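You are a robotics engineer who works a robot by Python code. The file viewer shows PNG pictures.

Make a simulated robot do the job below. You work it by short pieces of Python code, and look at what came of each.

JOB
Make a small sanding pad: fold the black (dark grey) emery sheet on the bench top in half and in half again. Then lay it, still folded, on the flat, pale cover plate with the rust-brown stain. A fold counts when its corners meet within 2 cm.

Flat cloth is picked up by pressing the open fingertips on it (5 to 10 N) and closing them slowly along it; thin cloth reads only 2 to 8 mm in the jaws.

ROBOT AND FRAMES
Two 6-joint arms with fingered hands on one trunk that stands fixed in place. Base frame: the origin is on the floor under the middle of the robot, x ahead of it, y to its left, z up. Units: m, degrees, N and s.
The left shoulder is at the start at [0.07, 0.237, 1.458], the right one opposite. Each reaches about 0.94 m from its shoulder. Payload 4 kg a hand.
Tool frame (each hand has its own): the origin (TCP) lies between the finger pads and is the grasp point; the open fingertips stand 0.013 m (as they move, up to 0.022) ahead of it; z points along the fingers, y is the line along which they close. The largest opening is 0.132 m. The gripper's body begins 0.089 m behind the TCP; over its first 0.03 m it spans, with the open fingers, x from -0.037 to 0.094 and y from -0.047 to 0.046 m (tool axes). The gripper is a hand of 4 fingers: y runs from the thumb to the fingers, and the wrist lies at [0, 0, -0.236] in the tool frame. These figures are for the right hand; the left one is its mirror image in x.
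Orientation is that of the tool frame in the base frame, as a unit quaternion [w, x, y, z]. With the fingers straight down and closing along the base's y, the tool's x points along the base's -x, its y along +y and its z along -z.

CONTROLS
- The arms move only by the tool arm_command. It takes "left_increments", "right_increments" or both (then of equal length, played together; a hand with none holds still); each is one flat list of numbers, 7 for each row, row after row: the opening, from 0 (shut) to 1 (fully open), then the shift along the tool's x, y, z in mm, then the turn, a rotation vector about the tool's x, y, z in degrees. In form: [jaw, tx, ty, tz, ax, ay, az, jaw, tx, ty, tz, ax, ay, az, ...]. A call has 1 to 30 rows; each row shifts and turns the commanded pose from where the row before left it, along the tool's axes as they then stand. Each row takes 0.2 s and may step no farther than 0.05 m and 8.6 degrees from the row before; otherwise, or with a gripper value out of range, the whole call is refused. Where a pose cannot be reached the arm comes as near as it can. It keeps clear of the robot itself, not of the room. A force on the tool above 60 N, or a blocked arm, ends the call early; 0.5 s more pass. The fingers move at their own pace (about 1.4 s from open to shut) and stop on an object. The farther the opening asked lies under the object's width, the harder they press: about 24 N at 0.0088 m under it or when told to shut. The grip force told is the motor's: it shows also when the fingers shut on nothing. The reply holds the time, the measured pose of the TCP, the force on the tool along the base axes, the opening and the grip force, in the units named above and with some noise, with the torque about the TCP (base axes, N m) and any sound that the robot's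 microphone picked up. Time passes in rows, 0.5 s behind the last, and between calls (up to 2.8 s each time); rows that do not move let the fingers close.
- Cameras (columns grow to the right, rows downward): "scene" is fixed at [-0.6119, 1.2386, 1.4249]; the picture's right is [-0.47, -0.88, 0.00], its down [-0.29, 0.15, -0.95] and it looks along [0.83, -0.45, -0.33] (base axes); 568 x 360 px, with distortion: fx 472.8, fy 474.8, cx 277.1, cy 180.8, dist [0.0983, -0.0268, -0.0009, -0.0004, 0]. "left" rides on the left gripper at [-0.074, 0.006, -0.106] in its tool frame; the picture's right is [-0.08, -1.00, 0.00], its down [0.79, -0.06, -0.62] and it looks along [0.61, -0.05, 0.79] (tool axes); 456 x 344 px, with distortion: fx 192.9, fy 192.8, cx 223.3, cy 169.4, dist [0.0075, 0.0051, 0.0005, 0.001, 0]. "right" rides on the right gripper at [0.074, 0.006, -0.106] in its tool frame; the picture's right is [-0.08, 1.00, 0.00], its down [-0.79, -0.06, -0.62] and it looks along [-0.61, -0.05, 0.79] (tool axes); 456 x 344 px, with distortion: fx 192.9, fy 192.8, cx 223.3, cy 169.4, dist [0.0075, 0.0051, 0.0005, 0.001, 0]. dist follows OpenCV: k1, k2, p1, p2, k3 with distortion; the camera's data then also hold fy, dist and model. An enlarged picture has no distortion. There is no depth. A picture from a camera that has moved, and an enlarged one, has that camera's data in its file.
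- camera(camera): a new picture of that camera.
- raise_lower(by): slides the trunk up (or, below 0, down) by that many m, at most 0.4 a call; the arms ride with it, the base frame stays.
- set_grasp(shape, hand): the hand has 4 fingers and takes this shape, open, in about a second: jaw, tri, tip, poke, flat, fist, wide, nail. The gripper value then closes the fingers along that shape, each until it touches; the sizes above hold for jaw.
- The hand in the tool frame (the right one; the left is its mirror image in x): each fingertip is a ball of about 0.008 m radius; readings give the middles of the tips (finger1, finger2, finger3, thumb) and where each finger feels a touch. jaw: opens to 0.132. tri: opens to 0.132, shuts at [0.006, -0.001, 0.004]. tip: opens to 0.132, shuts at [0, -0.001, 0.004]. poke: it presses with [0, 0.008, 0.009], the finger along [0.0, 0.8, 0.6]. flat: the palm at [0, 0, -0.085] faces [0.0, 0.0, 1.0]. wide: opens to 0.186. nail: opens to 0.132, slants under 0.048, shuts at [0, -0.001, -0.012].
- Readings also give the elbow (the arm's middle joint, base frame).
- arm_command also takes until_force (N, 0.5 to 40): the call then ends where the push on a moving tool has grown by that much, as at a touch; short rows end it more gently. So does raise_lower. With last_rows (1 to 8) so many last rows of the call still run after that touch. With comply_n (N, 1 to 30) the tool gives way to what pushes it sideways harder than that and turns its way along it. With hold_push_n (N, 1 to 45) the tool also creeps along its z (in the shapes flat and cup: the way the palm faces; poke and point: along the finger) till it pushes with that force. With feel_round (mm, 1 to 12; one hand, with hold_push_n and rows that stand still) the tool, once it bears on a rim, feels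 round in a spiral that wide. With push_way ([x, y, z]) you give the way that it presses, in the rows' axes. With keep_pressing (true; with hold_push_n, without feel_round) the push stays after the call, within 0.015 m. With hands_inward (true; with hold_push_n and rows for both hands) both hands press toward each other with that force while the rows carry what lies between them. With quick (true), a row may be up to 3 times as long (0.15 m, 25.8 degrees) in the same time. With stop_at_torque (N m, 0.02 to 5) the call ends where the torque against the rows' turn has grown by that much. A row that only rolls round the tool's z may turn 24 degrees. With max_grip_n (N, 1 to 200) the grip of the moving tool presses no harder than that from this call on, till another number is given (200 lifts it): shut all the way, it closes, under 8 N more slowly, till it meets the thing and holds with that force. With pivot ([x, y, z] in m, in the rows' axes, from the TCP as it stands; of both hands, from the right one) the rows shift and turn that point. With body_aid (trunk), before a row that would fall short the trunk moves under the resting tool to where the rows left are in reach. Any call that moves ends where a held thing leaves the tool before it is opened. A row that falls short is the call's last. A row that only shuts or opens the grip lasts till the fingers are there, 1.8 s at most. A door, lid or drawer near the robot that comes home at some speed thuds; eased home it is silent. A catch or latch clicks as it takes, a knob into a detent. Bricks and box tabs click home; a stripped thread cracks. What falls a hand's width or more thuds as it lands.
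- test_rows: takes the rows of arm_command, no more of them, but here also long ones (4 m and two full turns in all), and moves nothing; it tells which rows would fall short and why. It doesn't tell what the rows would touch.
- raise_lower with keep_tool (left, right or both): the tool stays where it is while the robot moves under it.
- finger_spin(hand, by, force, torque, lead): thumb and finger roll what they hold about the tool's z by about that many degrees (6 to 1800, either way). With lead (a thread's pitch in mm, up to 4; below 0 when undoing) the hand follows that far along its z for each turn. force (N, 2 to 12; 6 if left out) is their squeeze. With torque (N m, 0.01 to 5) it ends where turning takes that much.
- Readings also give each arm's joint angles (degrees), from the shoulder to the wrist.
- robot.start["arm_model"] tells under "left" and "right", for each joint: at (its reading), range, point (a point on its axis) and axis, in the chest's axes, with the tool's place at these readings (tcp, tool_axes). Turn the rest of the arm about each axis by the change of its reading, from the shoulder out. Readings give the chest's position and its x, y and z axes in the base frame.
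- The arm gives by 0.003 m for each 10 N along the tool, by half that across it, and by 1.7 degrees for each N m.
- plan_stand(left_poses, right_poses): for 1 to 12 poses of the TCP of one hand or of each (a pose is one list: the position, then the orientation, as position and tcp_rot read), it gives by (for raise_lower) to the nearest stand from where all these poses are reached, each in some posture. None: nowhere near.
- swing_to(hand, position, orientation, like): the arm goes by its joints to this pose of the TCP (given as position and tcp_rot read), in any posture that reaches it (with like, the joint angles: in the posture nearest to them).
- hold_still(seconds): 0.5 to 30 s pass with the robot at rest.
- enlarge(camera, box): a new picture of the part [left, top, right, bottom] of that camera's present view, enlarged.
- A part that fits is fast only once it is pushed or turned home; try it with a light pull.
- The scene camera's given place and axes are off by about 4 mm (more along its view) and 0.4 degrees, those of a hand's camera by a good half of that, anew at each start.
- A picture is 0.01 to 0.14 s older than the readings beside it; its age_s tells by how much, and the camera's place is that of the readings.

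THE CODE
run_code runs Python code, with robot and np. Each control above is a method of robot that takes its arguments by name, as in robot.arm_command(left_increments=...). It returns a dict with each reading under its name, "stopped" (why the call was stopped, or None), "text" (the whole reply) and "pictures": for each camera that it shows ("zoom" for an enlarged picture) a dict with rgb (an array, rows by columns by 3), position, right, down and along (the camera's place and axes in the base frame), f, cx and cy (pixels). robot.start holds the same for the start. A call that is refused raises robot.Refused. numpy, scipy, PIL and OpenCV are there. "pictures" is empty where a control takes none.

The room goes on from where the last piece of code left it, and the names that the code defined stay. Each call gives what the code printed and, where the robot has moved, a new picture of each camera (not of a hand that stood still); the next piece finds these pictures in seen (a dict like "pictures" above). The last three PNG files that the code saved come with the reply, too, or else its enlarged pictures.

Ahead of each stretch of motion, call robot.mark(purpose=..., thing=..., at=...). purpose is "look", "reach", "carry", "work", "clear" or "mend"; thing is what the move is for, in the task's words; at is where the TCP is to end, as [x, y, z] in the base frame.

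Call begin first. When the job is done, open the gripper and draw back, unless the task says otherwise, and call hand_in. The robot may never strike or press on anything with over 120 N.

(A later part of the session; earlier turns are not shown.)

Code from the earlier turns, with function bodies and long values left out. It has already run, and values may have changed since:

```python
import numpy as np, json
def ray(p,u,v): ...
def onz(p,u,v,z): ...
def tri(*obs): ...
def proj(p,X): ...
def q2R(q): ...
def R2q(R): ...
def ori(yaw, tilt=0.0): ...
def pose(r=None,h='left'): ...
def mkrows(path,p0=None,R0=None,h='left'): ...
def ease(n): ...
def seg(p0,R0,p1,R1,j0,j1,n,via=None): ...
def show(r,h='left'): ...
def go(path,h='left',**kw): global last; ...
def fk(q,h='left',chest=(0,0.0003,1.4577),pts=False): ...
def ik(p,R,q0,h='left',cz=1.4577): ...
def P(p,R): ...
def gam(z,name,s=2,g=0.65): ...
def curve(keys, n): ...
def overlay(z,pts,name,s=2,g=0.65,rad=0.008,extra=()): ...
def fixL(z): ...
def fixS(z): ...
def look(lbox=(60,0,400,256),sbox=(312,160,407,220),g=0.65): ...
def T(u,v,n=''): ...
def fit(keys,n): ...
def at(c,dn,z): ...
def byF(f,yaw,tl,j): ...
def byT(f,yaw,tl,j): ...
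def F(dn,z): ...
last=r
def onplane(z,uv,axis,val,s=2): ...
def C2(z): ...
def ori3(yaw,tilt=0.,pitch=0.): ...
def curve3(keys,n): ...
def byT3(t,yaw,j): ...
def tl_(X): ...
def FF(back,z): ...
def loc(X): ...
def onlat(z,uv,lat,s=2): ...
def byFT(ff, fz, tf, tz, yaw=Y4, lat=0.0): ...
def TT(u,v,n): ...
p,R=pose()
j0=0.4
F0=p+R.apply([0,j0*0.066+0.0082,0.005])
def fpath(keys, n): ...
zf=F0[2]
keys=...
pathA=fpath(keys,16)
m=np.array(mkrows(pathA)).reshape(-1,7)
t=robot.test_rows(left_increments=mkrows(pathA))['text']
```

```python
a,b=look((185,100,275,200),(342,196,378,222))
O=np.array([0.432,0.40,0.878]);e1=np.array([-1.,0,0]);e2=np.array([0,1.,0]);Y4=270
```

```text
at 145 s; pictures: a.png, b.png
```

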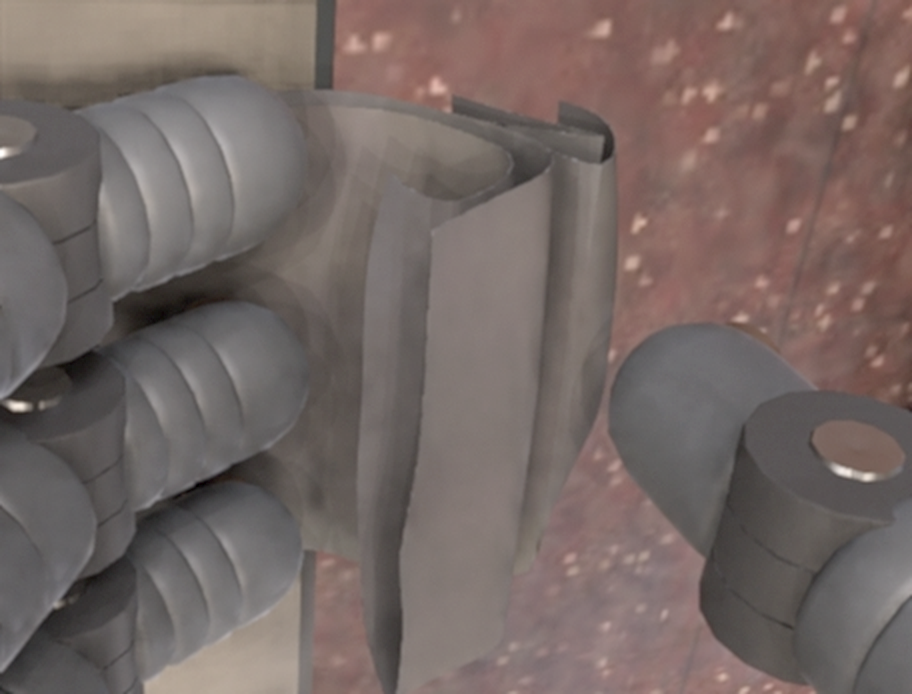

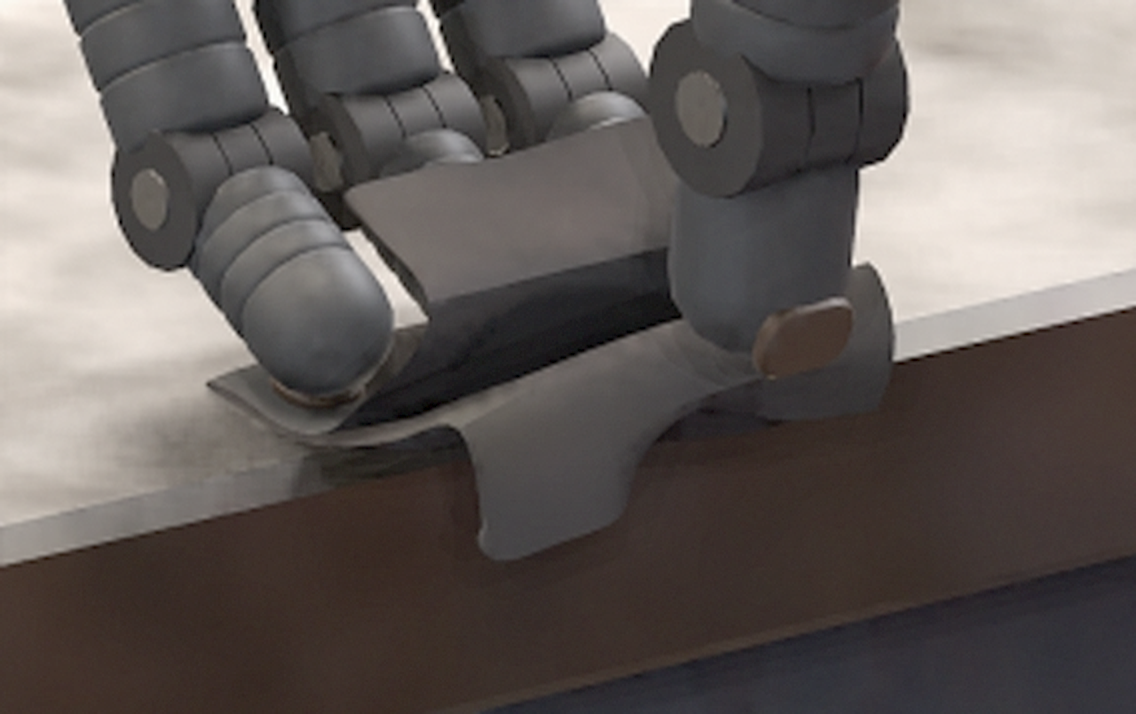

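```python
z=fixS(robot.enlarge(camera='scene',box=[352,204,374,219])['pictures']['zoom']);gam(z,'c.png',g=0.45)
TT((399,690),(347,193),'foot tip spine')
TT((503,640),(432,305),'up hinge spine')
TT((515,573),(458,425),'low hinge spine')
TT((601,160),(868,265),'low hinge open')
TT((560,102),(880,408),'low R corner?')
TT((432,232),(650,118),'R corner (approx)')
for uv in ((333,20),(333,85),(316,20),(316,85),(302,600),(313,600)):
    print('edge a',uv,onz(a,(uv[0]+.5)/2-.5,(uv[1]+.5)/2-.5,0.8775).round(4),onz(a,(uv[0]+.5)/2-.5,(uv[1]+.5)/2-.5,0.8745).round(4))
print(onlat(b,(500,558),0.028),onlat(b,(208,383),0.030),onlat(b,(330,440),0.030))
p,R=pose();tips=p+R.apply(np.array(last['left_fingertips']));print([loc(t) for t in tips])
```

```text
foot tip spine [0.4311 0.4299 0.9083] loc [0.0009 0.0299 0.0303] err 0.0019
up hinge spine [0.4155 0.4313 0.902 ] loc [0.0165 0.0313 0.024 ] err 0.0006
low hinge spine [0.409  0.4322 0.891 ] loc [0.023  0.0322 0.013 ] err 0.0005
low hinge open [0.4113 0.3759 0.8978] loc [ 0.0207 -0.0241  0.0198] err 0.0008
low R corner? [0.4077 0.3765 0.8826] loc [ 0.0243 -0.0235  0.0046] err 0.0004
R corner (approx) [0.4343 0.381  0.9064] loc [-0.0023 -0.019   0.0284] err 0.0064
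edge a (333, 20) [0.4299 0.3686 0.8775] [0.4289 0.3697 0.8745]
edge a (333, 85) [0.4297 0.375  0.8775] [0.4287 0.3762 0.8745]
edge a (316, 20) [0.4316 0.3686 0.8775] [0.4306 0.3696 0.8745]
edge a (316, 85) [0.4314 0.3748 0.8775] [0.4304 0.3761 0.8745]
edge a (302, 600) [0.4311 0.4427 0.8775] [0.4302 0.4457 0.8745]
edge a (313, 600) [0.4297 0.4431 0.8775] [0.4287 0.4461 0.8745]
[ 0.0253  0.028  -0.0021] [-0.0243  0.03    0.0002] [-0.0023  0.03    0.0017]
[array([-0.0119, -0.0234,  0.0118]), array([-0.0119, -0.0001,  0.0115]), array([-0.0118,  0.0222,  0.0113]), array([ 0.0332, -0.0001,  0.0294])]
at 145 s; pictures: c.png
```

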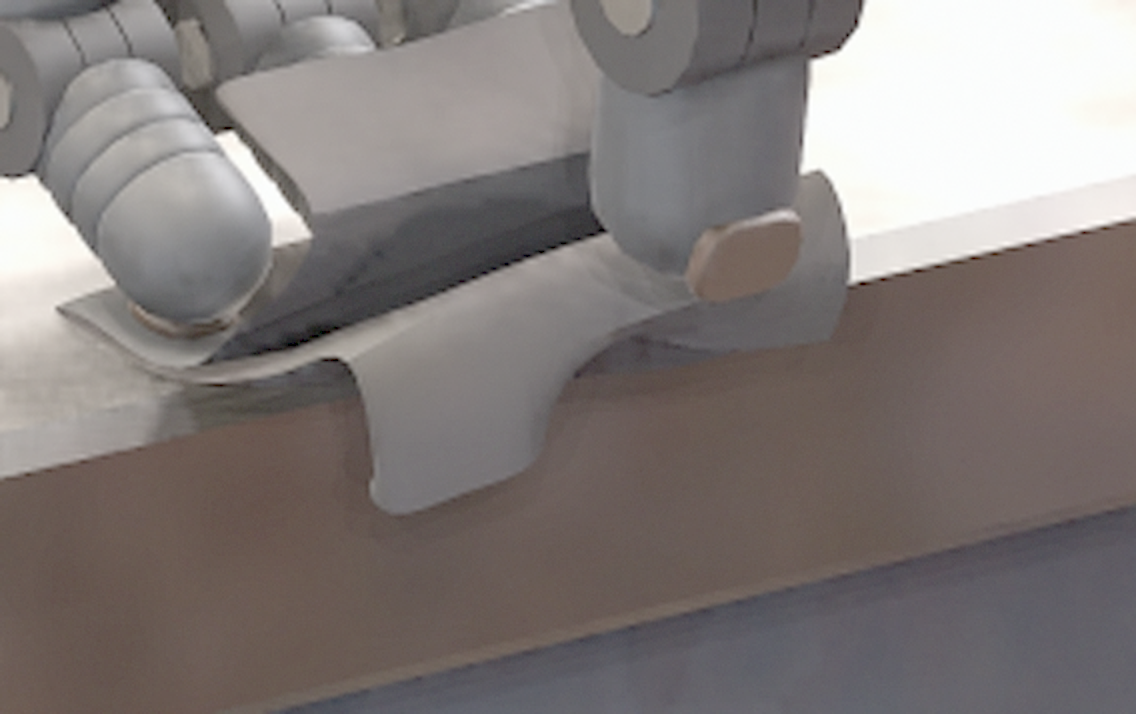

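```python
p,R=pose();j0=0.24
F1=p+R.apply([0,j0*0.066+0.0082,0.005]);print(F1)
def P(F,tl,j,yaw=270): return (byF(F,yaw,tl,j),ori(yaw,tl),j)
path=[P(F1,21,0.21),P(F1,21.3,0.183),P(F1,21.3,0.183)]+[P(F1+np.array([-0.0015*s,0,0]),21.3-20.3*s,0.183) for s in ease(6)]
robot.mark(purpose='mend',thing='emery sheet (lower curled end)',at=[float(x) for x in path[-1][0]])
r=go(path,max_grip_n=8)
a,b=look((185,100,275,200),(345,199,378,222),g=0.5)
p,R=pose();tips=p+R.apply(np.array(last['left_fingertips']));print([loc(t) for t in tips])
```

```text
[0.445  0.3995 0.8891]
t 146.7 stopped None pos [0.4237 0.4003 0.8943] F [-0.5, -0.1, 5.9] T [0.06, -0.06, -0.02] open 0.02 grip 1.0
 z axis [-0.0226 -0.0028 -0.9997] y axis [ 0.9997 -0.     -0.0226] joints [-2.9, 27.9, 0.0, 96.8, 28.1, -94.4, 3.2]
 tips tool [[-0.0231, 0.0174, 0.0037], [0.0001, 0.0164, 0.0053], [0.0225, 0.0163, 0.0049], [0.0005, -0.0194, 0.0045]]
 tips base [[0.441, 0.3772, 0.8903], [0.44, 0.4004, 0.8886], [0.4399, 0.4228, 0.889], [0.4042, 0.4008, 0.8902]]
[array([-0.009 , -0.0228,  0.0123]), array([-0.008 ,  0.0004,  0.0106]), array([-0.0079,  0.0228,  0.011 ]), array([0.0278, 0.0008, 0.0122])]
at 147 s; pictures: scene, left, a.png, b.png
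```

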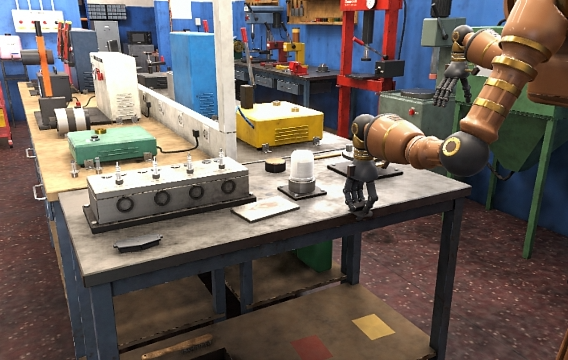

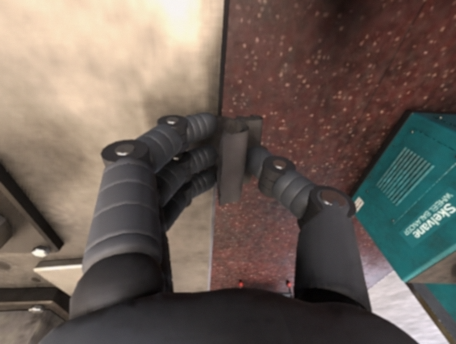

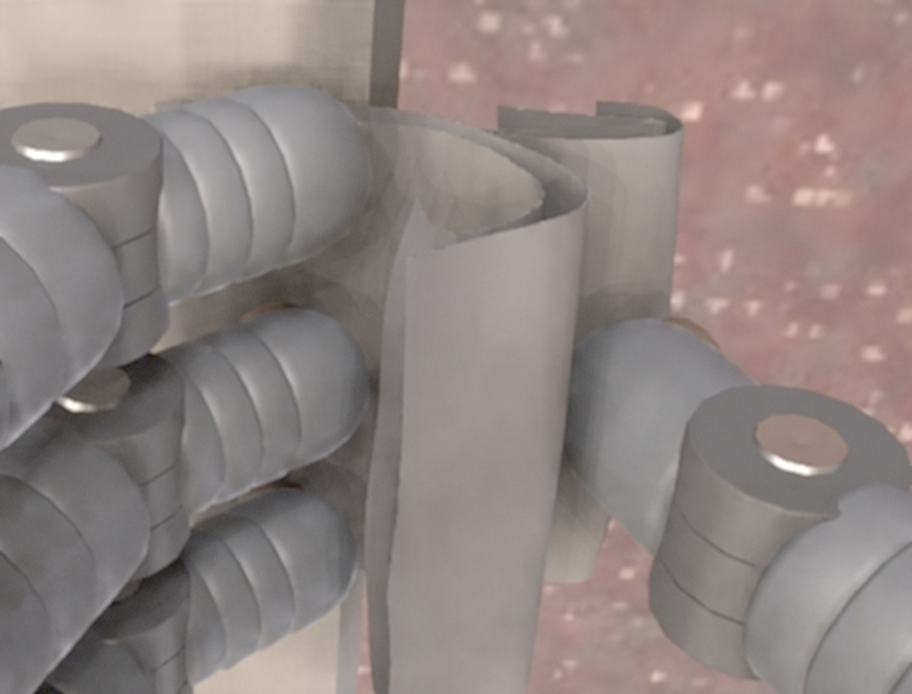

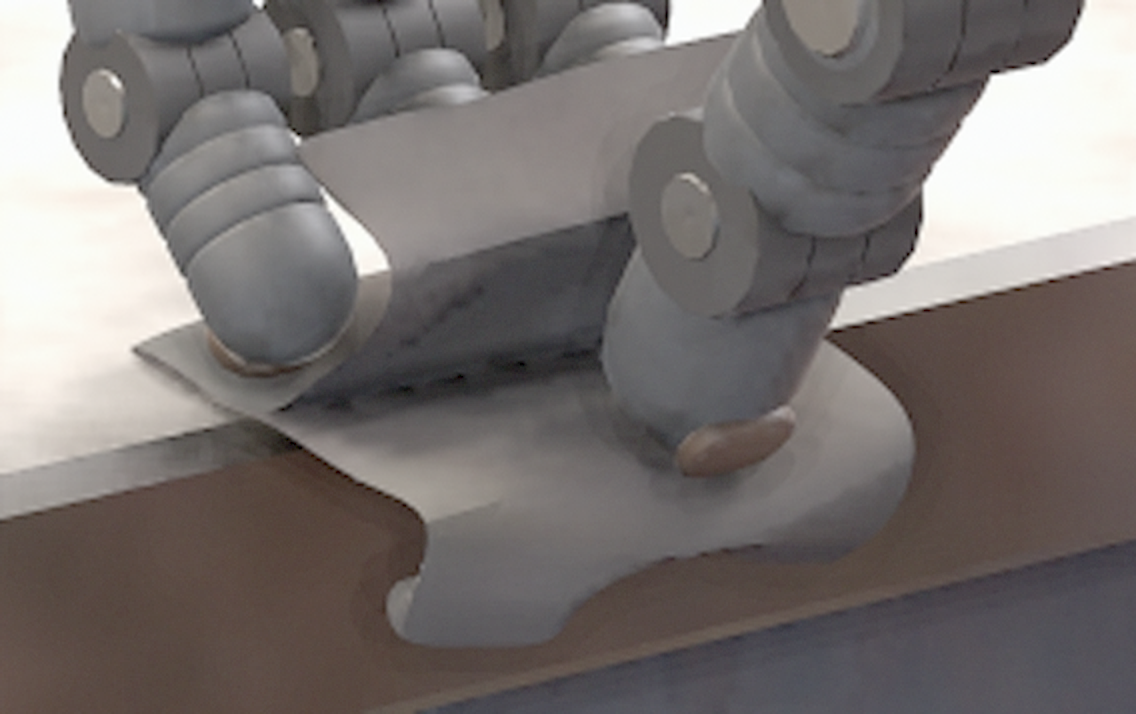

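```python
for n,uv in dict(Lc=(500,108),Rc=(598,103),hinge=(681,125),legR=(560,138),Lhinge=(668,122),upRh=(585,195),upLh=(543,195),upL=(417,200),upR=(408,257)).items():
    print(n,[onlat(a,uv,l).tolist() for l in (-0.023,-0.025,-0.027)])
TT((590,580),(425,520),'low hinge spine')
print('spine tip',onlat(b,(400,635),0.030),onlat(b,(400,585),0.032),'mid',onlat(b,(660,560),0.0),'open corner',onlat(b,(840,560),-0.024), 'crease',onlat(b,(133,348),0.031),'N',onlat(b,(270,412),0.031),'uphinge',onlat(b,(388,270),0.031),'foot',onlat(b,(298,143),0.030))
z=fixS(robot.enlarge(camera='scene',box=[352,207,374,222])['pictures']['zoom']);gam(z,'c.png',g=0.4)
```

```text
Lc [[0.012, -0.023, -0.0062], [0.0114, -0.025, -0.0012], [0.0108, -0.027, 0.0037]]
Rc [[0.0222, -0.023, -0.0091], [0.0212, -0.025, -0.0041], [0.0202, -0.027, 0.001]]
hinge [[0.03, -0.023, -0.0048], [0.0287, -0.025, 0.0], [0.0274, -0.027, 0.0049]]
legR [[0.0173, -0.023, 0.0002], [0.0165, -0.025, 0.0049], [0.0157, -0.027, 0.0096]]
Lhinge [[0.0288, -0.023, -0.0054], [0.0276, -0.025, -0.0005], [0.0263, -0.027, 0.0044]]
upRh [[0.0182, -0.023, 0.0123], [0.0174, -0.025, 0.0165], [0.0165, -0.027, 0.0208]]
upLh [[0.0144, -0.023, 0.0129], [0.0137, -0.025, 0.017], [0.013, -0.027, 0.0212]]
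upL [[0.0031, -0.023, 0.0153], [0.0029, -0.025, 0.0194], [0.0026, -0.027, 0.0235]]
upR [[0.0021, -0.023, 0.0256], [0.0019, -0.025, 0.0293], [0.0017, -0.027, 0.033]]
low hinge spine [0.4034 0.4326 0.8797] loc [0.0286 0.0326 0.0017] err 0.0004
spine tip [ 0.022   0.03   -0.0129] [ 0.0241  0.032  -0.0065] mid [ 0.0227  0.     -0.0111] open corner [ 0.0202 -0.024  -0.0169] crease [-0.0201  0.031   0.0011] N [0.0017 0.031  0.0025] uphinge [0.0183 0.031  0.0231] foot [0.0024 0.03   0.0301]
at 147 s; pictures: c.png
```

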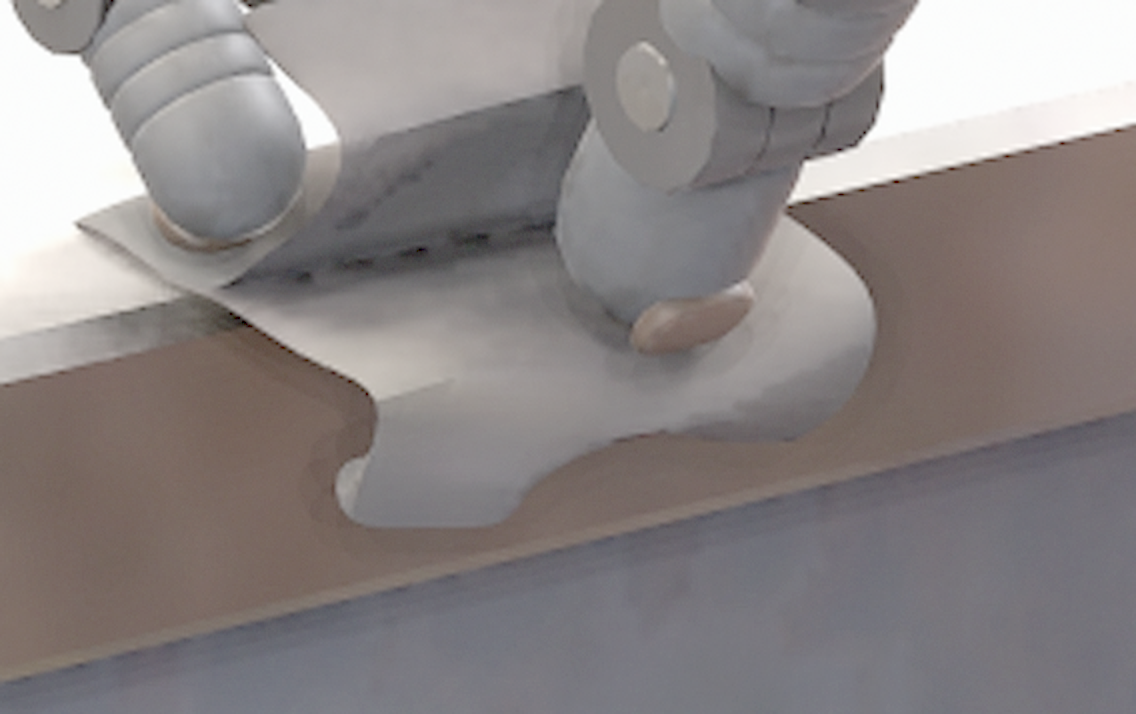

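```python
p,R=pose()
path=[(p+np.array([0.022*s,0,0]),R,0.183) for s in ease(7)]
robot.mark(purpose='mend',thing='emery sheet (draw the lower curl open over the edge)',at=[float(x) for x in path[-1][0]])
r=go(path)
a,b=look((185,100,275,200),(345,199,378,222),g=0.5)
p,R=pose();tips=p+R.apply(np.array(last['left_fingertips']));print([loc(t) for t in tips])
```

```text
t 148.3 stopped None pos [0.4436 0.3978 0.8941] F [-1.2, -0.6, 6.1] T [0.02, -0.09, -0.03] open 0.017 grip 0.6
 z axis [-0.0212 -0.0042 -0.9998] y axis [ 0.9998 -0.     -0.0212] joints [0.8, 26.2, 0.0, 93.3, 26.6, -95.1, 1.5]
 tips tool [[-0.0232, 0.0161, 0.0051], [-0.0005, 0.0148, 0.0051], [0.0239, 0.0149, 0.0044], [0.0005, -0.0194, 0.0045]]
 tips base [[0.4596, 0.3746, 0.8888], [0.4583, 0.3973, 0.8887], [0.4584, 0.4217, 0.8893], [0.4241, 0.3983, 0.89]]
[array([-0.0276, -0.0254,  0.0108]), array([-0.0263, -0.0027,  0.0107]), array([-0.0264,  0.0217,  0.0113]), array([ 0.0079, -0.0017,  0.012 ])]
at 148 s; pictures: scene, left, a.png, b.png
```

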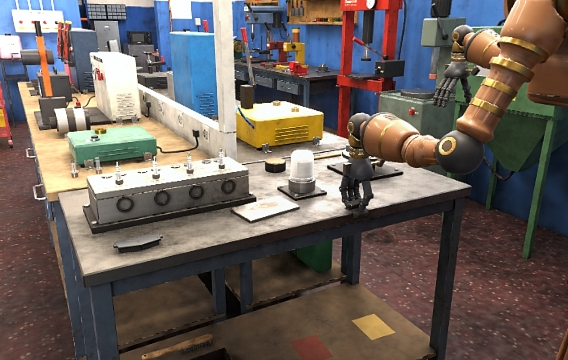

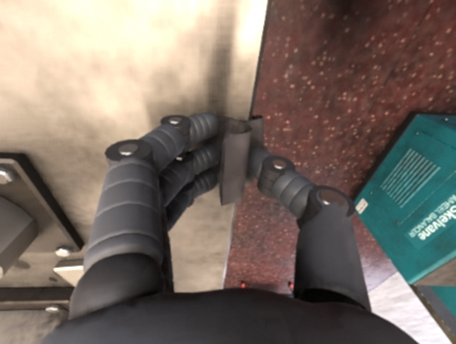

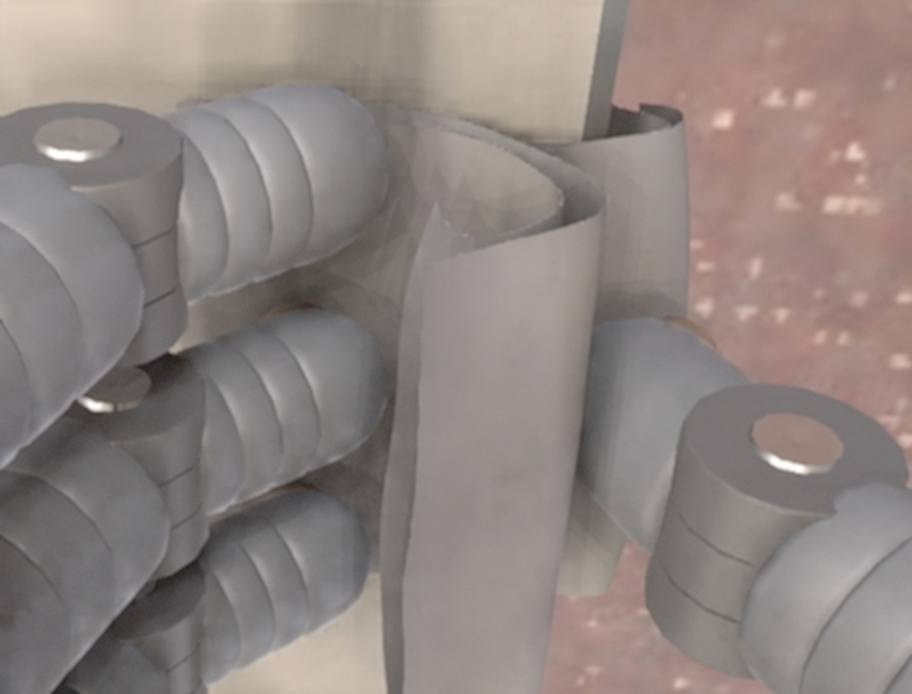

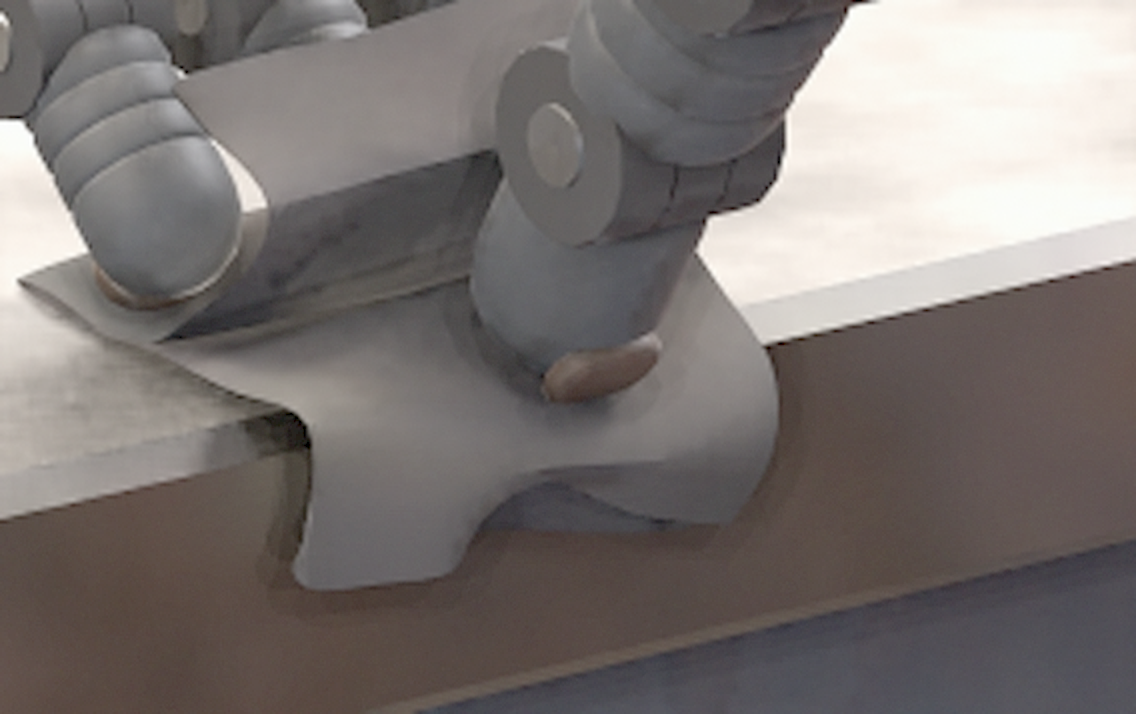

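```python
p,R=pose()
dx=[0.002,0.005,0.008,0.010,0.012,0.014,0.0155]
js=[0.183,0.183,0.183,0.21,0.225,0.24,0.24]
path=[(p+np.array([d,0,0]),R,j) for d,j in zip(dx,js)]
robot.mark(purpose='mend',thing='emery sheet (draw the lower curl straight)',at=[float(x) for x in path[-1][0]])
r=go(path)
a,b=look((185,100,285,200),(343,198,376,221),g=0.5)
p,R=pose();tips=p+R.apply(np.array(last['left_fingertips']));print([loc(t) for t in tips])
```

```text
t 150.1 stopped None pos [0.4587 0.3999 0.895 ] F [-0.1, 1.6, 6.7] T [-0.01, -0.18, 0.01] open 0.0357 grip 8.3
 z axis [-0.0184 -0.0014 -0.9998] y axis [ 0.9998  0.0028 -0.0184] joints [3.6, 25.1, 0.0, 90.5, 25.2, -95.2, 0.3]
 tips tool [[-0.0226, 0.0255, 0.0046], [-0.0001, 0.0253, 0.0049], [0.0229, 0.0255, 0.0046], [-0.0006, -0.0267, 0.0026]]
 tips base [[0.4842, 0.3774, 0.89], [0.4839, 0.3999, 0.8896], [0.484, 0.4229, 0.8899], [0.432, 0.3992, 0.8929]]
[array([-0.0522, -0.0226,  0.012 ]), array([-0.0519, -0.0001,  0.0116]), array([-0.052 ,  0.0229,  0.0119]), array([ 0.    , -0.0008,  0.0149])]
at 151 s; pictures: scene, left, a.png, b.png
```

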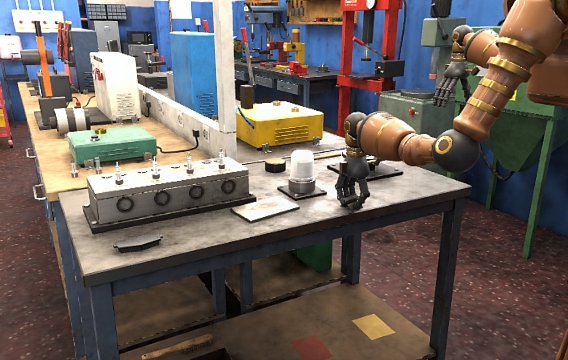

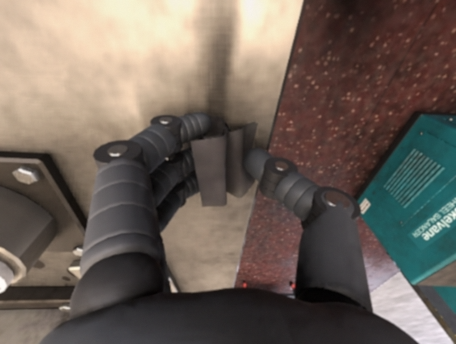

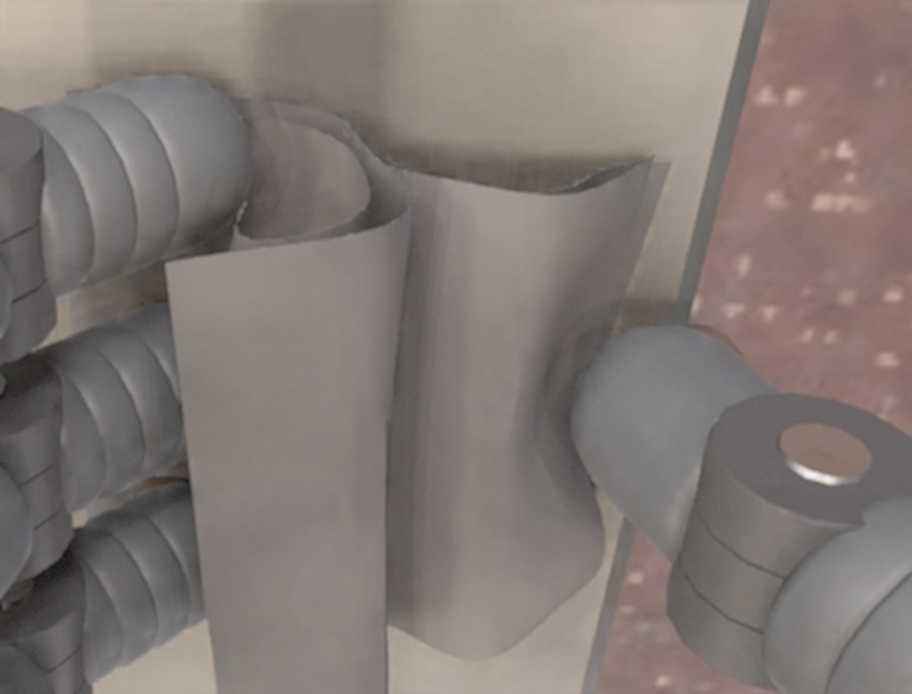

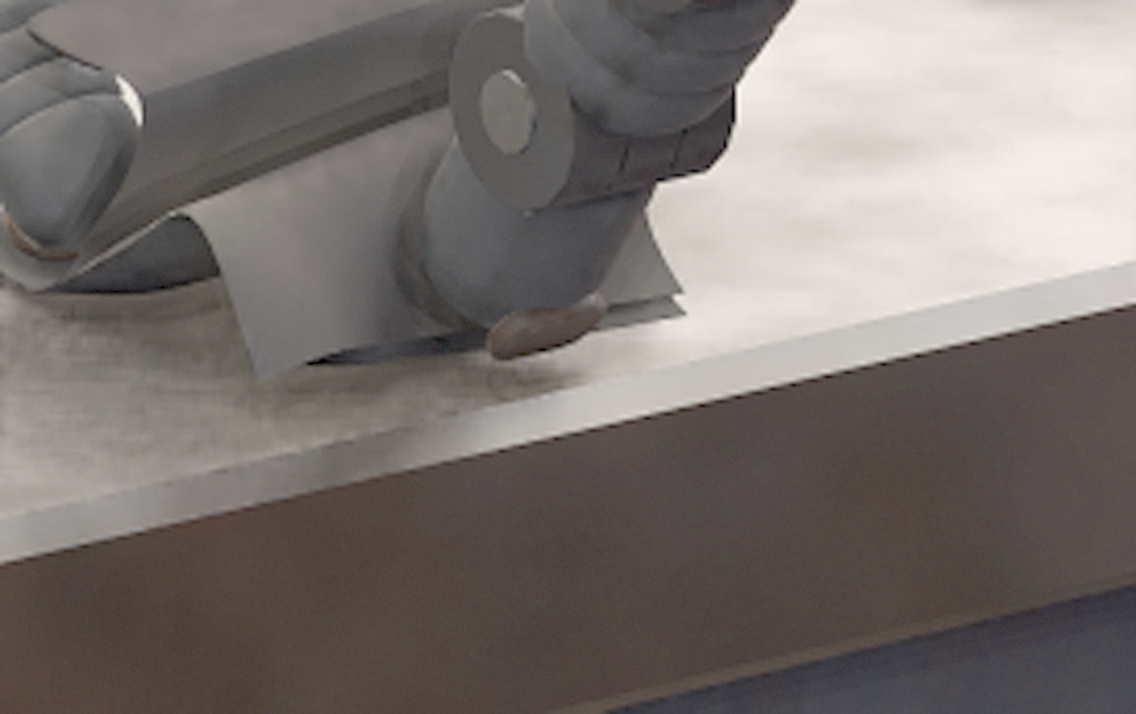

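```python
a,b=look((165,100,285,215),(334,192,370,217),g=0.5)
print(last['text'])
```

```text
time_s: 150.1
left_position: [0.4587, 0.3999, 0.895]
left_tcp_rot: [-0.006, 0.706, 0.708, -0.007]
left_contact_force: [-0.1, 1.6, 6.7]
left_ft_torque: [-0.01, -0.18, 0.01]
left_opening: 0.0357
left_gripper_force: 8.3
left_shape: jaw
left_fingertips: [[-0.0226, 0.0255, 0.0046], [-0.0001, 0.0253, 0.0049], [0.0229, 0.0255, 0.0046], [-0.0006, -0.0267, 0.0026]]
left_joint angles: [3.6, 25.1, 0.0, 90.5, 25.2, -95.2, 0.3]
left_elbow: [0.123, 0.3876, 1.134]
right_position: [0.6985, -0.2364, 1.1127]
right_tcp_rot: [0.0, 0.0, 1.0, 0.0]
right_contact_force: [0.0, -0.3, -0.2]
right_ft_torque: [0.0, 0.02, 0.02]
right_opening: 0.1321
right_gripper_force: 0.1
right_shape: jaw
right_fingertips: [[0.023, 0.0738, 0.0048], [0.0005, 0.0735, 0.0053], [-0.0229, 0.0744, 0.0051], [-0.0003, -0.075, 0.0041]]
right_joint angles: [50.9, 0.0, 0.0, 59.8, 0.0, -110.8, -90.0]
right_elbow: [0.3682, -0.2382, 1.257]
left joints allow a turn about the tool's z of: [170.0, -170.0]
trunk travel left (down, up): [-0.94, 0.0]
chest position: [-0.0009, -0.0002, 1.457]
chest axes: [[1.0, -0.0001, 0.0004], [0.0001, 1.0, 0.0004], [-0.0004, -0.0004, 1.0]]
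at 151 s; pictures: a.png, b.png
```

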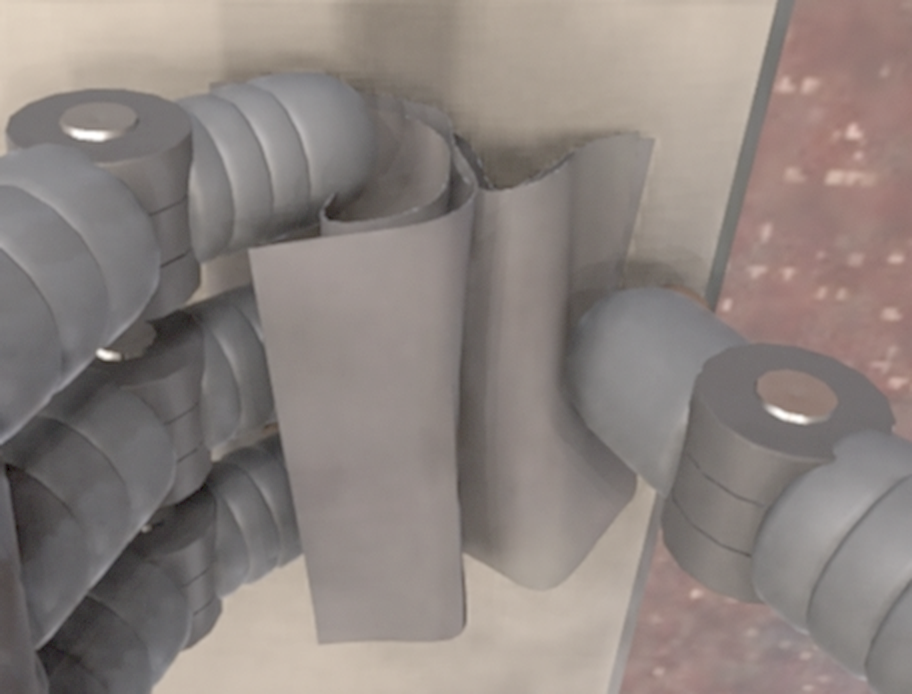

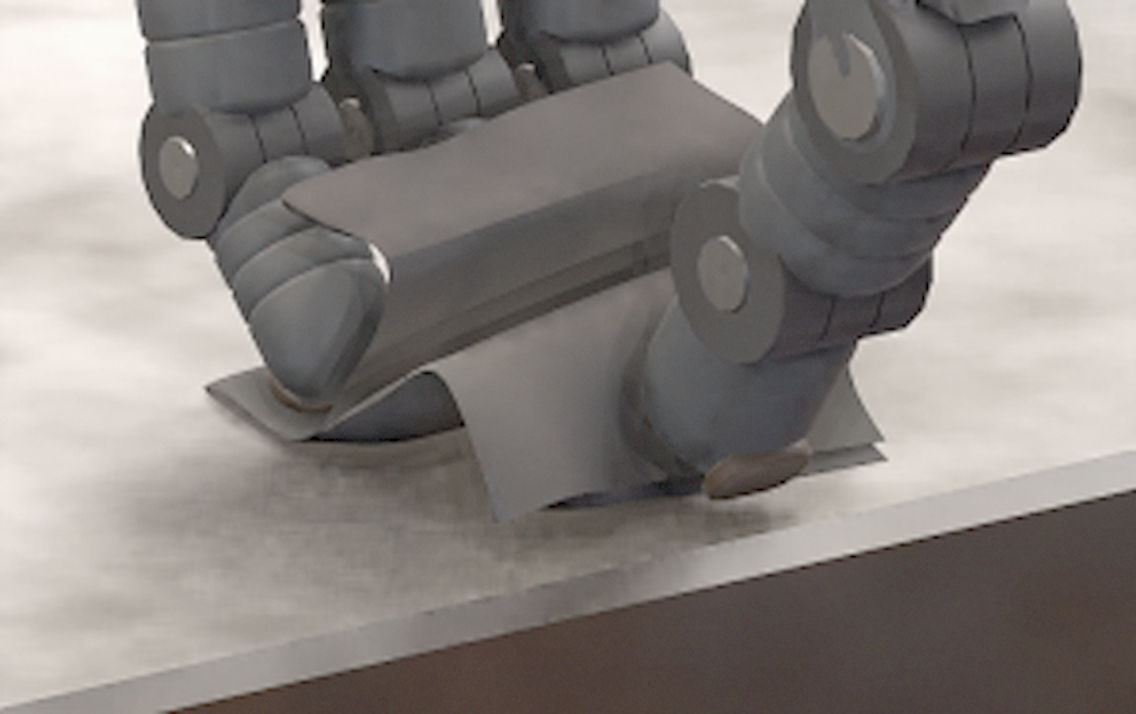

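```python
r=robot.hold_still(seconds=0.5);last=r;show(r)
p,R=pose();tips=p+R.apply(np.array(last['left_fingertips']));print([loc(t) for t in tips])
a,b=look((165,100,285,215),(334,192,370,217),g=0.5)
```

```text
t 151.1 stopped None pos [0.4605 0.3999 0.8954] F [0.6, -0.1, 5.6] T [0.04, -0.09, -0.02] open 0.0269 grip 0.8
 z axis [-0.0198 -0.0028 -0.9998] y axis [ 0.9998 -0.     -0.0198] joints [3.7, 25.1, 0.0, 90.4, 25.2, -95.1, 0.2]
 tips tool [[-0.0234, 0.0206, 0.0045], [-0.0006, 0.021, 0.0049], [0.0229, 0.0211, 0.0048], [0.0003, -0.0209, 0.0025]]
 tips base [[0.481, 0.3765, 0.8906], [0.4814, 0.3993, 0.8901], [0.4815, 0.4228, 0.8901], [0.4396, 0.4002, 0.8933]]
  left_mean force [1.04, -0.16, 5.76]
  right_mean force [-0.09, 0.15, -0.03]
[array([-0.049 , -0.0235,  0.0126]), array([-0.0494, -0.0007,  0.0121]), array([-0.0495,  0.0228,  0.0121]), array([-0.0076,  0.0002,  0.0153])]
at 151 s; pictures: scene, a.png, b.png
```

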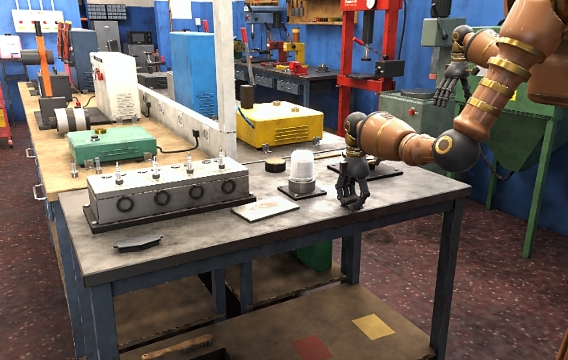

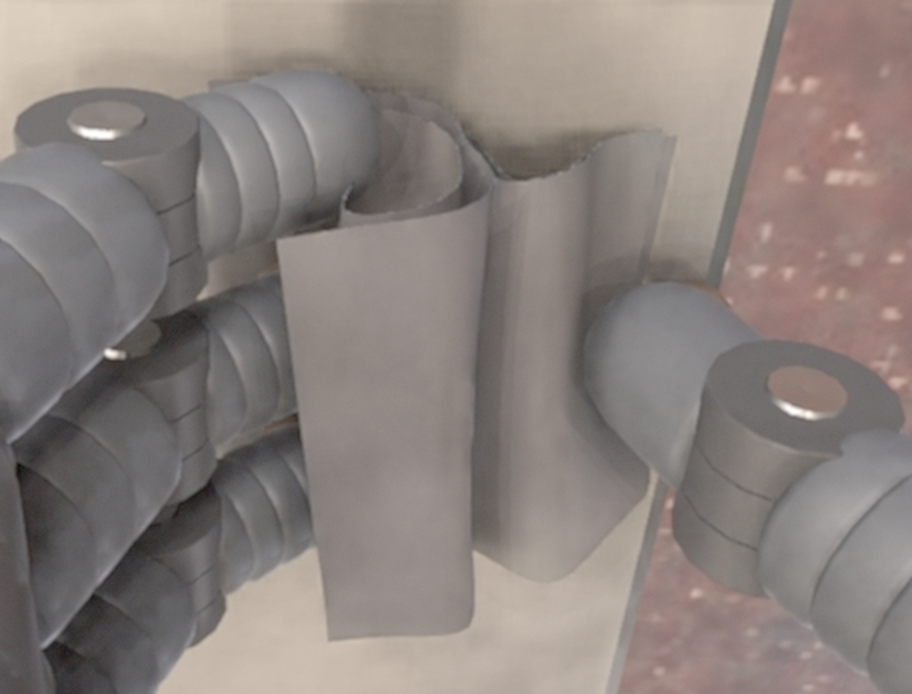

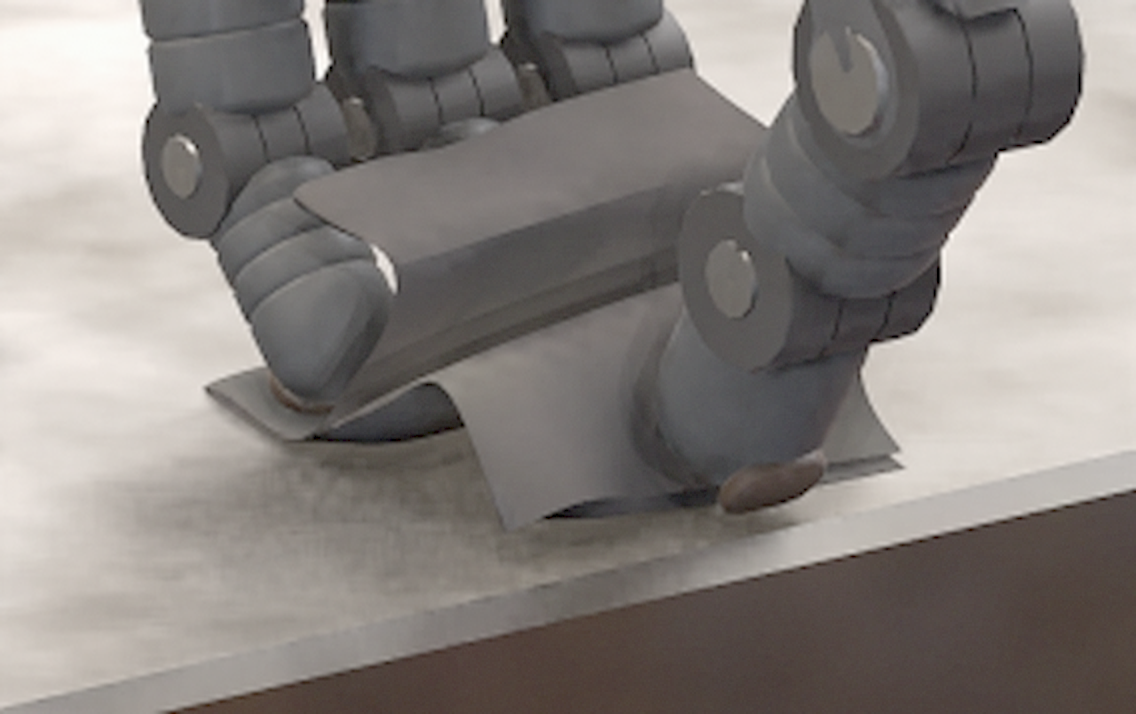

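```python
TT((648,495),(507,528),'low tip spine')
TT((676,137),(903,466),'low corner open L')
TT((548,580),(432,384),'low hinge spine')
TT((472,622),(396,268),'up hinge spine')
TT((329,639),(294,196),'foot tip spine')
TT((278,239),(693,70),'foot R corner')
print('crease',onlat(b,(205,388),0.031),'N',onlat(b,(295,440),0.031),'mid end',onlat(b,(700,490),0.0),onlat(b,(610,500),0.012))
for n,uv in dict(Lup=(345,205),Lup2=(352,184),Lh=(462,165),Rh=(492,185),lowh=(530,180),lowbend=(600,150),cr=(210,82)).items():
    print(n,[onlat(a,uv,l).tolist() for l in (-0.024,-0.026)])
import json
r=robot.camera(camera='left');print(r['text'][:600])
```

```text
low tip spine [0.4367 0.4304 0.8822] loc [-0.0047  0.0304  0.0042] err 0.003
low corner open L [0.441  0.3779 0.8787] loc [-0.009  -0.0221  0.0007] err 0.0007
low hinge spine [0.45   0.4332 0.8948] loc [-0.018   0.0332  0.0168] err 0.0012
up hinge spine [0.4602 0.4313 0.904 ] loc [-0.0282  0.0313  0.026 ] err 0.0009
foot tip spine [0.4773 0.4324 0.9065] loc [-0.0453  0.0324  0.0285] err 0.0008
foot R corner [0.4825 0.3764 0.9093] loc [-0.0505 -0.0236  0.0313] err 0.0006
crease [-0.0625  0.031   0.0008] N [-0.046   0.031   0.0007] mid end [-0.0161  0.     -0.0002] [-0.0159  0.012   0.001 ]
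Lup [[-0.0445, -0.024, 0.024], [-0.0443, -0.026, 0.0278]]
Lup2 [[-0.044, -0.024, 0.0197], [-0.0439, -0.026, 0.0236]]
Lh [[-0.0332, -0.024, 0.014], [-0.0335, -0.026, 0.0182]]
Rh [[-0.0303, -0.024, 0.018], [-0.0307, -0.026, 0.022]]
lowh [[-0.0264, -0.024, 0.0164], [-0.027, -0.026, 0.0205]]
lowbend [[-0.0184, -0.024, 0.0083], [-0.0193, -0.026, 0.0127]]
cr [[-0.0607, -0.024, -0.0028], [-0.0599, -0.026, 0.002]]
taken
at 151 s; pictures: none, as the robot has not moved
```

```python
p,R=pose();j0=0.24
F2=p+R.apply([0,j0*0.066+0.0082,0.005]);print(loc(F2))
def Fp(ff,dz=0): return np.array([0.432-ff,F2[1],F2[2]+dz])
keys=[(F2,270,1.1,0.24),(Fp(-0.038),270,1,0.24),(Fp(-0.0325),270,-8,0.24),(Fp(-0.030),270,-20,0.24)]
path=fpath(keys,9)
for q in path[::2]: print(loc(q[0]+q[1].apply([0,-0.0235,0.0035])))
for tl,ff,fz in ((-45,-0.005,0.02),(-57,0,0.018),(-70,0,0.012)):
    print(tl,ik(byF(O+e1*ff+np.array([0,0,fz]),270,tl,0.02),ori(270,tl),[-20,25,0,100,40,-40,0]))
print(robot.test_rows(left_increments=mkrows(path))['text'])
robot.mark(purpose='mend',thing='emery sheet (lower end onto the bench front face)',at=[float(x) for x in path[-1][0]])
r=go(path)
a,b=look((175,100,285,210),(338,195,376,221),g=0.5)
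p,R=pose();tips=p+R.apply(np.array(last['left_fingertips']));print([loc(t) for t in tips])
```

```text
[-0.0524 -0.0001  0.0119]
[-0.0018 -0.0001  0.0143]
[ 0.0064 -0.0001  0.0143]
[ 0.0128 -0.0001  0.0116]
[ 0.0155 -0.0001  0.0036]
[ 0.0152 -0.0001 -0.0029]
-45 (array([-31.2077,  34.1826,   0.    , 106.5967,  16.0591, -29.0476,
        19.2827]), np.float64(1.9918347443901857e-13))
-57 (array([-33.8021,  30.3895,   0.    , 101.1635,  -2.1156, -10.4944,
        32.4726]), np.float64(3.1273301939609697e-13))
-70 (array([-31.8433,  24.9931,   0.    ,  90.5104,  26.032 ,  11.3602,
        -1.054 ]), np.float64(4.428020110226461e-13))
every row is in reach
left fingertips at the last pose, as now bent (base frame): [[0.459, 0.376, 0.885], [0.459, 0.399, 0.885], [0.459, 0.422, 0.885], [0.418, 0.399, 0.873]]
t 153.3 stopped None pos [0.4378 0.3994 0.887 ] F [0.3, 1.6, 9.3] T [0.03, -0.2, 0.03] open 0.0281 grip 0.1
 z axis [ 0.3454  0.0023 -0.9385] y axis [ 0.9385 -0.0033  0.3454] joints [-15.7, 32.1, 0.0, 104.2, 27.8, -66.5, 8.1]
 tips tool [[-0.0231, 0.0217, 0.0051], [-0.0001, 0.0221, 0.0048], [0.0229, 0.0217, 0.005], [-0.0005, -0.0216, 0.0035]]
 tips base [[0.4599, 0.3762, 0.8896], [0.4602, 0.3992, 0.8901], [0.4599, 0.4222, 0.8899], [0.4187, 0.399, 0.8763]]
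[array([-0.0279, -0.0238,  0.0116]), array([-0.0282, -0.0008,  0.0121]), array([-0.0279,  0.0222,  0.0119]), array([ 0.0133, -0.001 , -0.0017])]
at 153 s; pictures: scene, left, a.png, b.png
```

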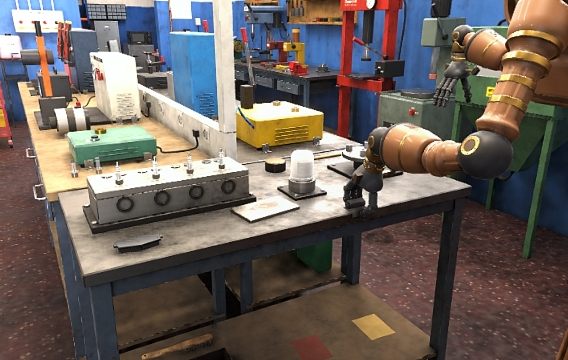

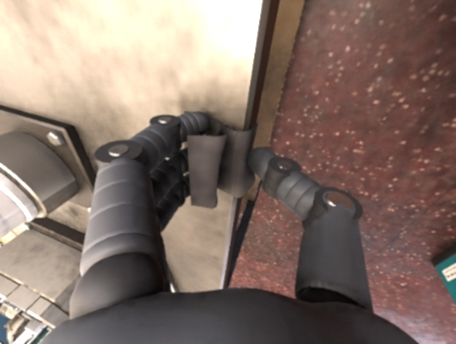

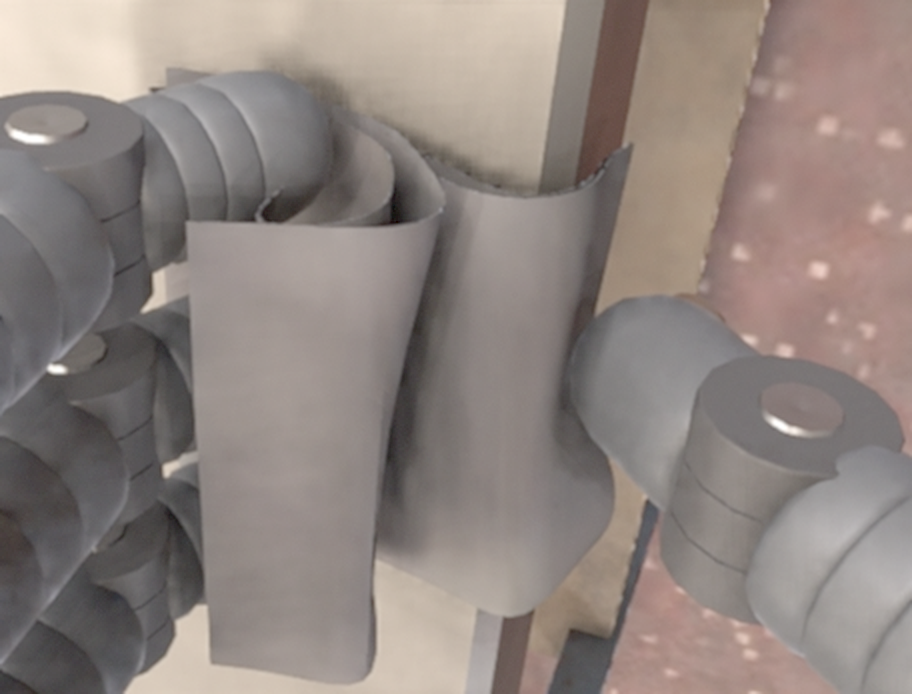

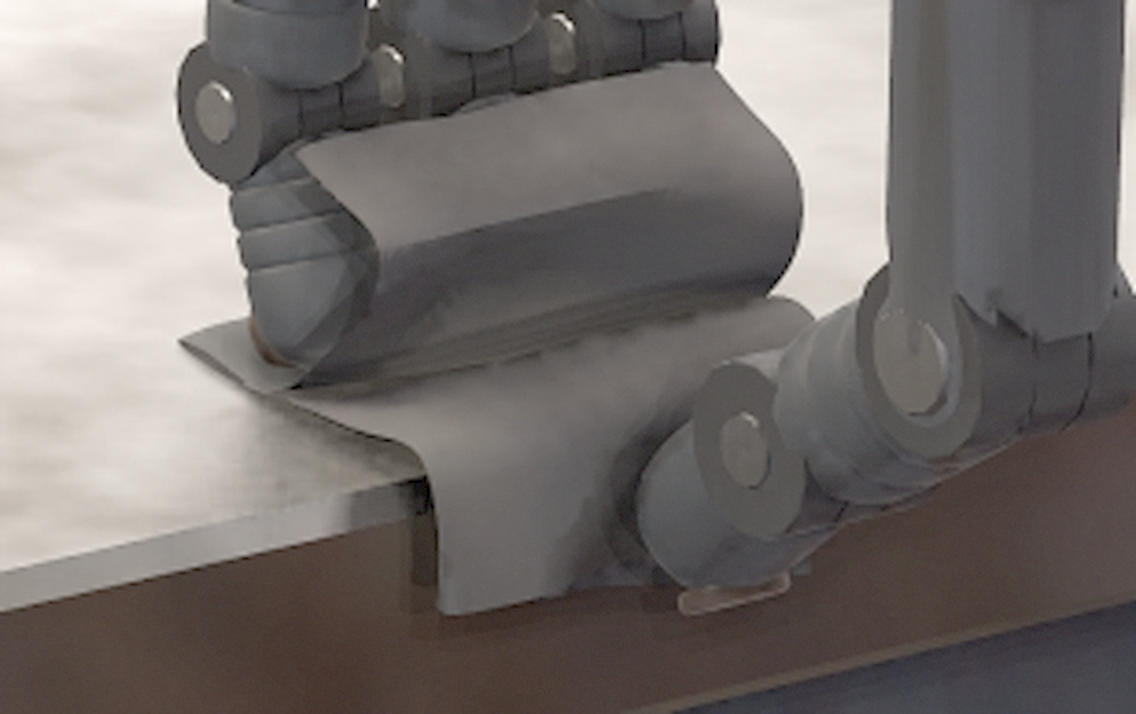

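```python
p,R=pose();j0=0.24
F3=p+R.apply([0,j0*0.066+0.0082,0.005]);print(loc(F3))
def Fp(ff,dz=0.0008): return np.array([0.432-ff,F3[1],F3[2]+dz])
up=fpath([(F3,270,-20,0.24),(Fp(-0.033),270,0,0.24),(Fp(-0.0355),270,21,0.24)],7)
path=up+[P(Fp(-0.0355),21.3,0.19),P(Fp(-0.0355),21.3,0.19)]+[P(Fp(-0.0355+0.001*s),21.3-25.8*s,0.19) for s in ease(6)]
m=np.array(mkrows(path)).reshape(-1,7);print(np.linalg.norm(m[:,4:],axis=1).max())
robot.mark(purpose='mend',thing='emery sheet (clamp the lower end on the bench edge)',at=[float(x) for x in path[-1][0]])
r=go(path)
a,b=look((175,100,285,210),(338,195,376,221),g=0.5)
p,R=pose();tips=p+R.apply(np.array(last['left_fingertips']));print([loc(t) for t in tips])
```

```text
[-0.0301 -0.0007  0.0126]
7.289403687465927
t 156.6 stopped None pos [0.4452 0.3986 0.893 ] F [0.3, 0.2, 6.0] T [0.06, -0.12, 0.03] open 0.0232 grip 0.5
 z axis [ 0.0749  0.0014 -0.9972] y axis [ 0.9972 -0.0001  0.0749] joints [-3.0, 27.7, 0.0, 96.7, 27.4, -88.8, 3.1]
 tips tool [[-0.0227, 0.0178, 0.005], [0.0002, 0.0189, 0.0049], [0.0228, 0.0182, 0.0052], [-0.0002, -0.0208, 0.003]]
 tips base [[0.4633, 0.3759, 0.8893], [0.4644, 0.3988, 0.8895], [0.4637, 0.4214, 0.8892], [0.4247, 0.3984, 0.8885]]
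[array([-0.0313, -0.0241,  0.0113]), array([-0.0324, -0.0012,  0.0115]), array([-0.0317,  0.0214,  0.0112]), array([ 0.0073, -0.0016,  0.0105])]
at 157 s; pictures: scene, left, a.png, b.png
```

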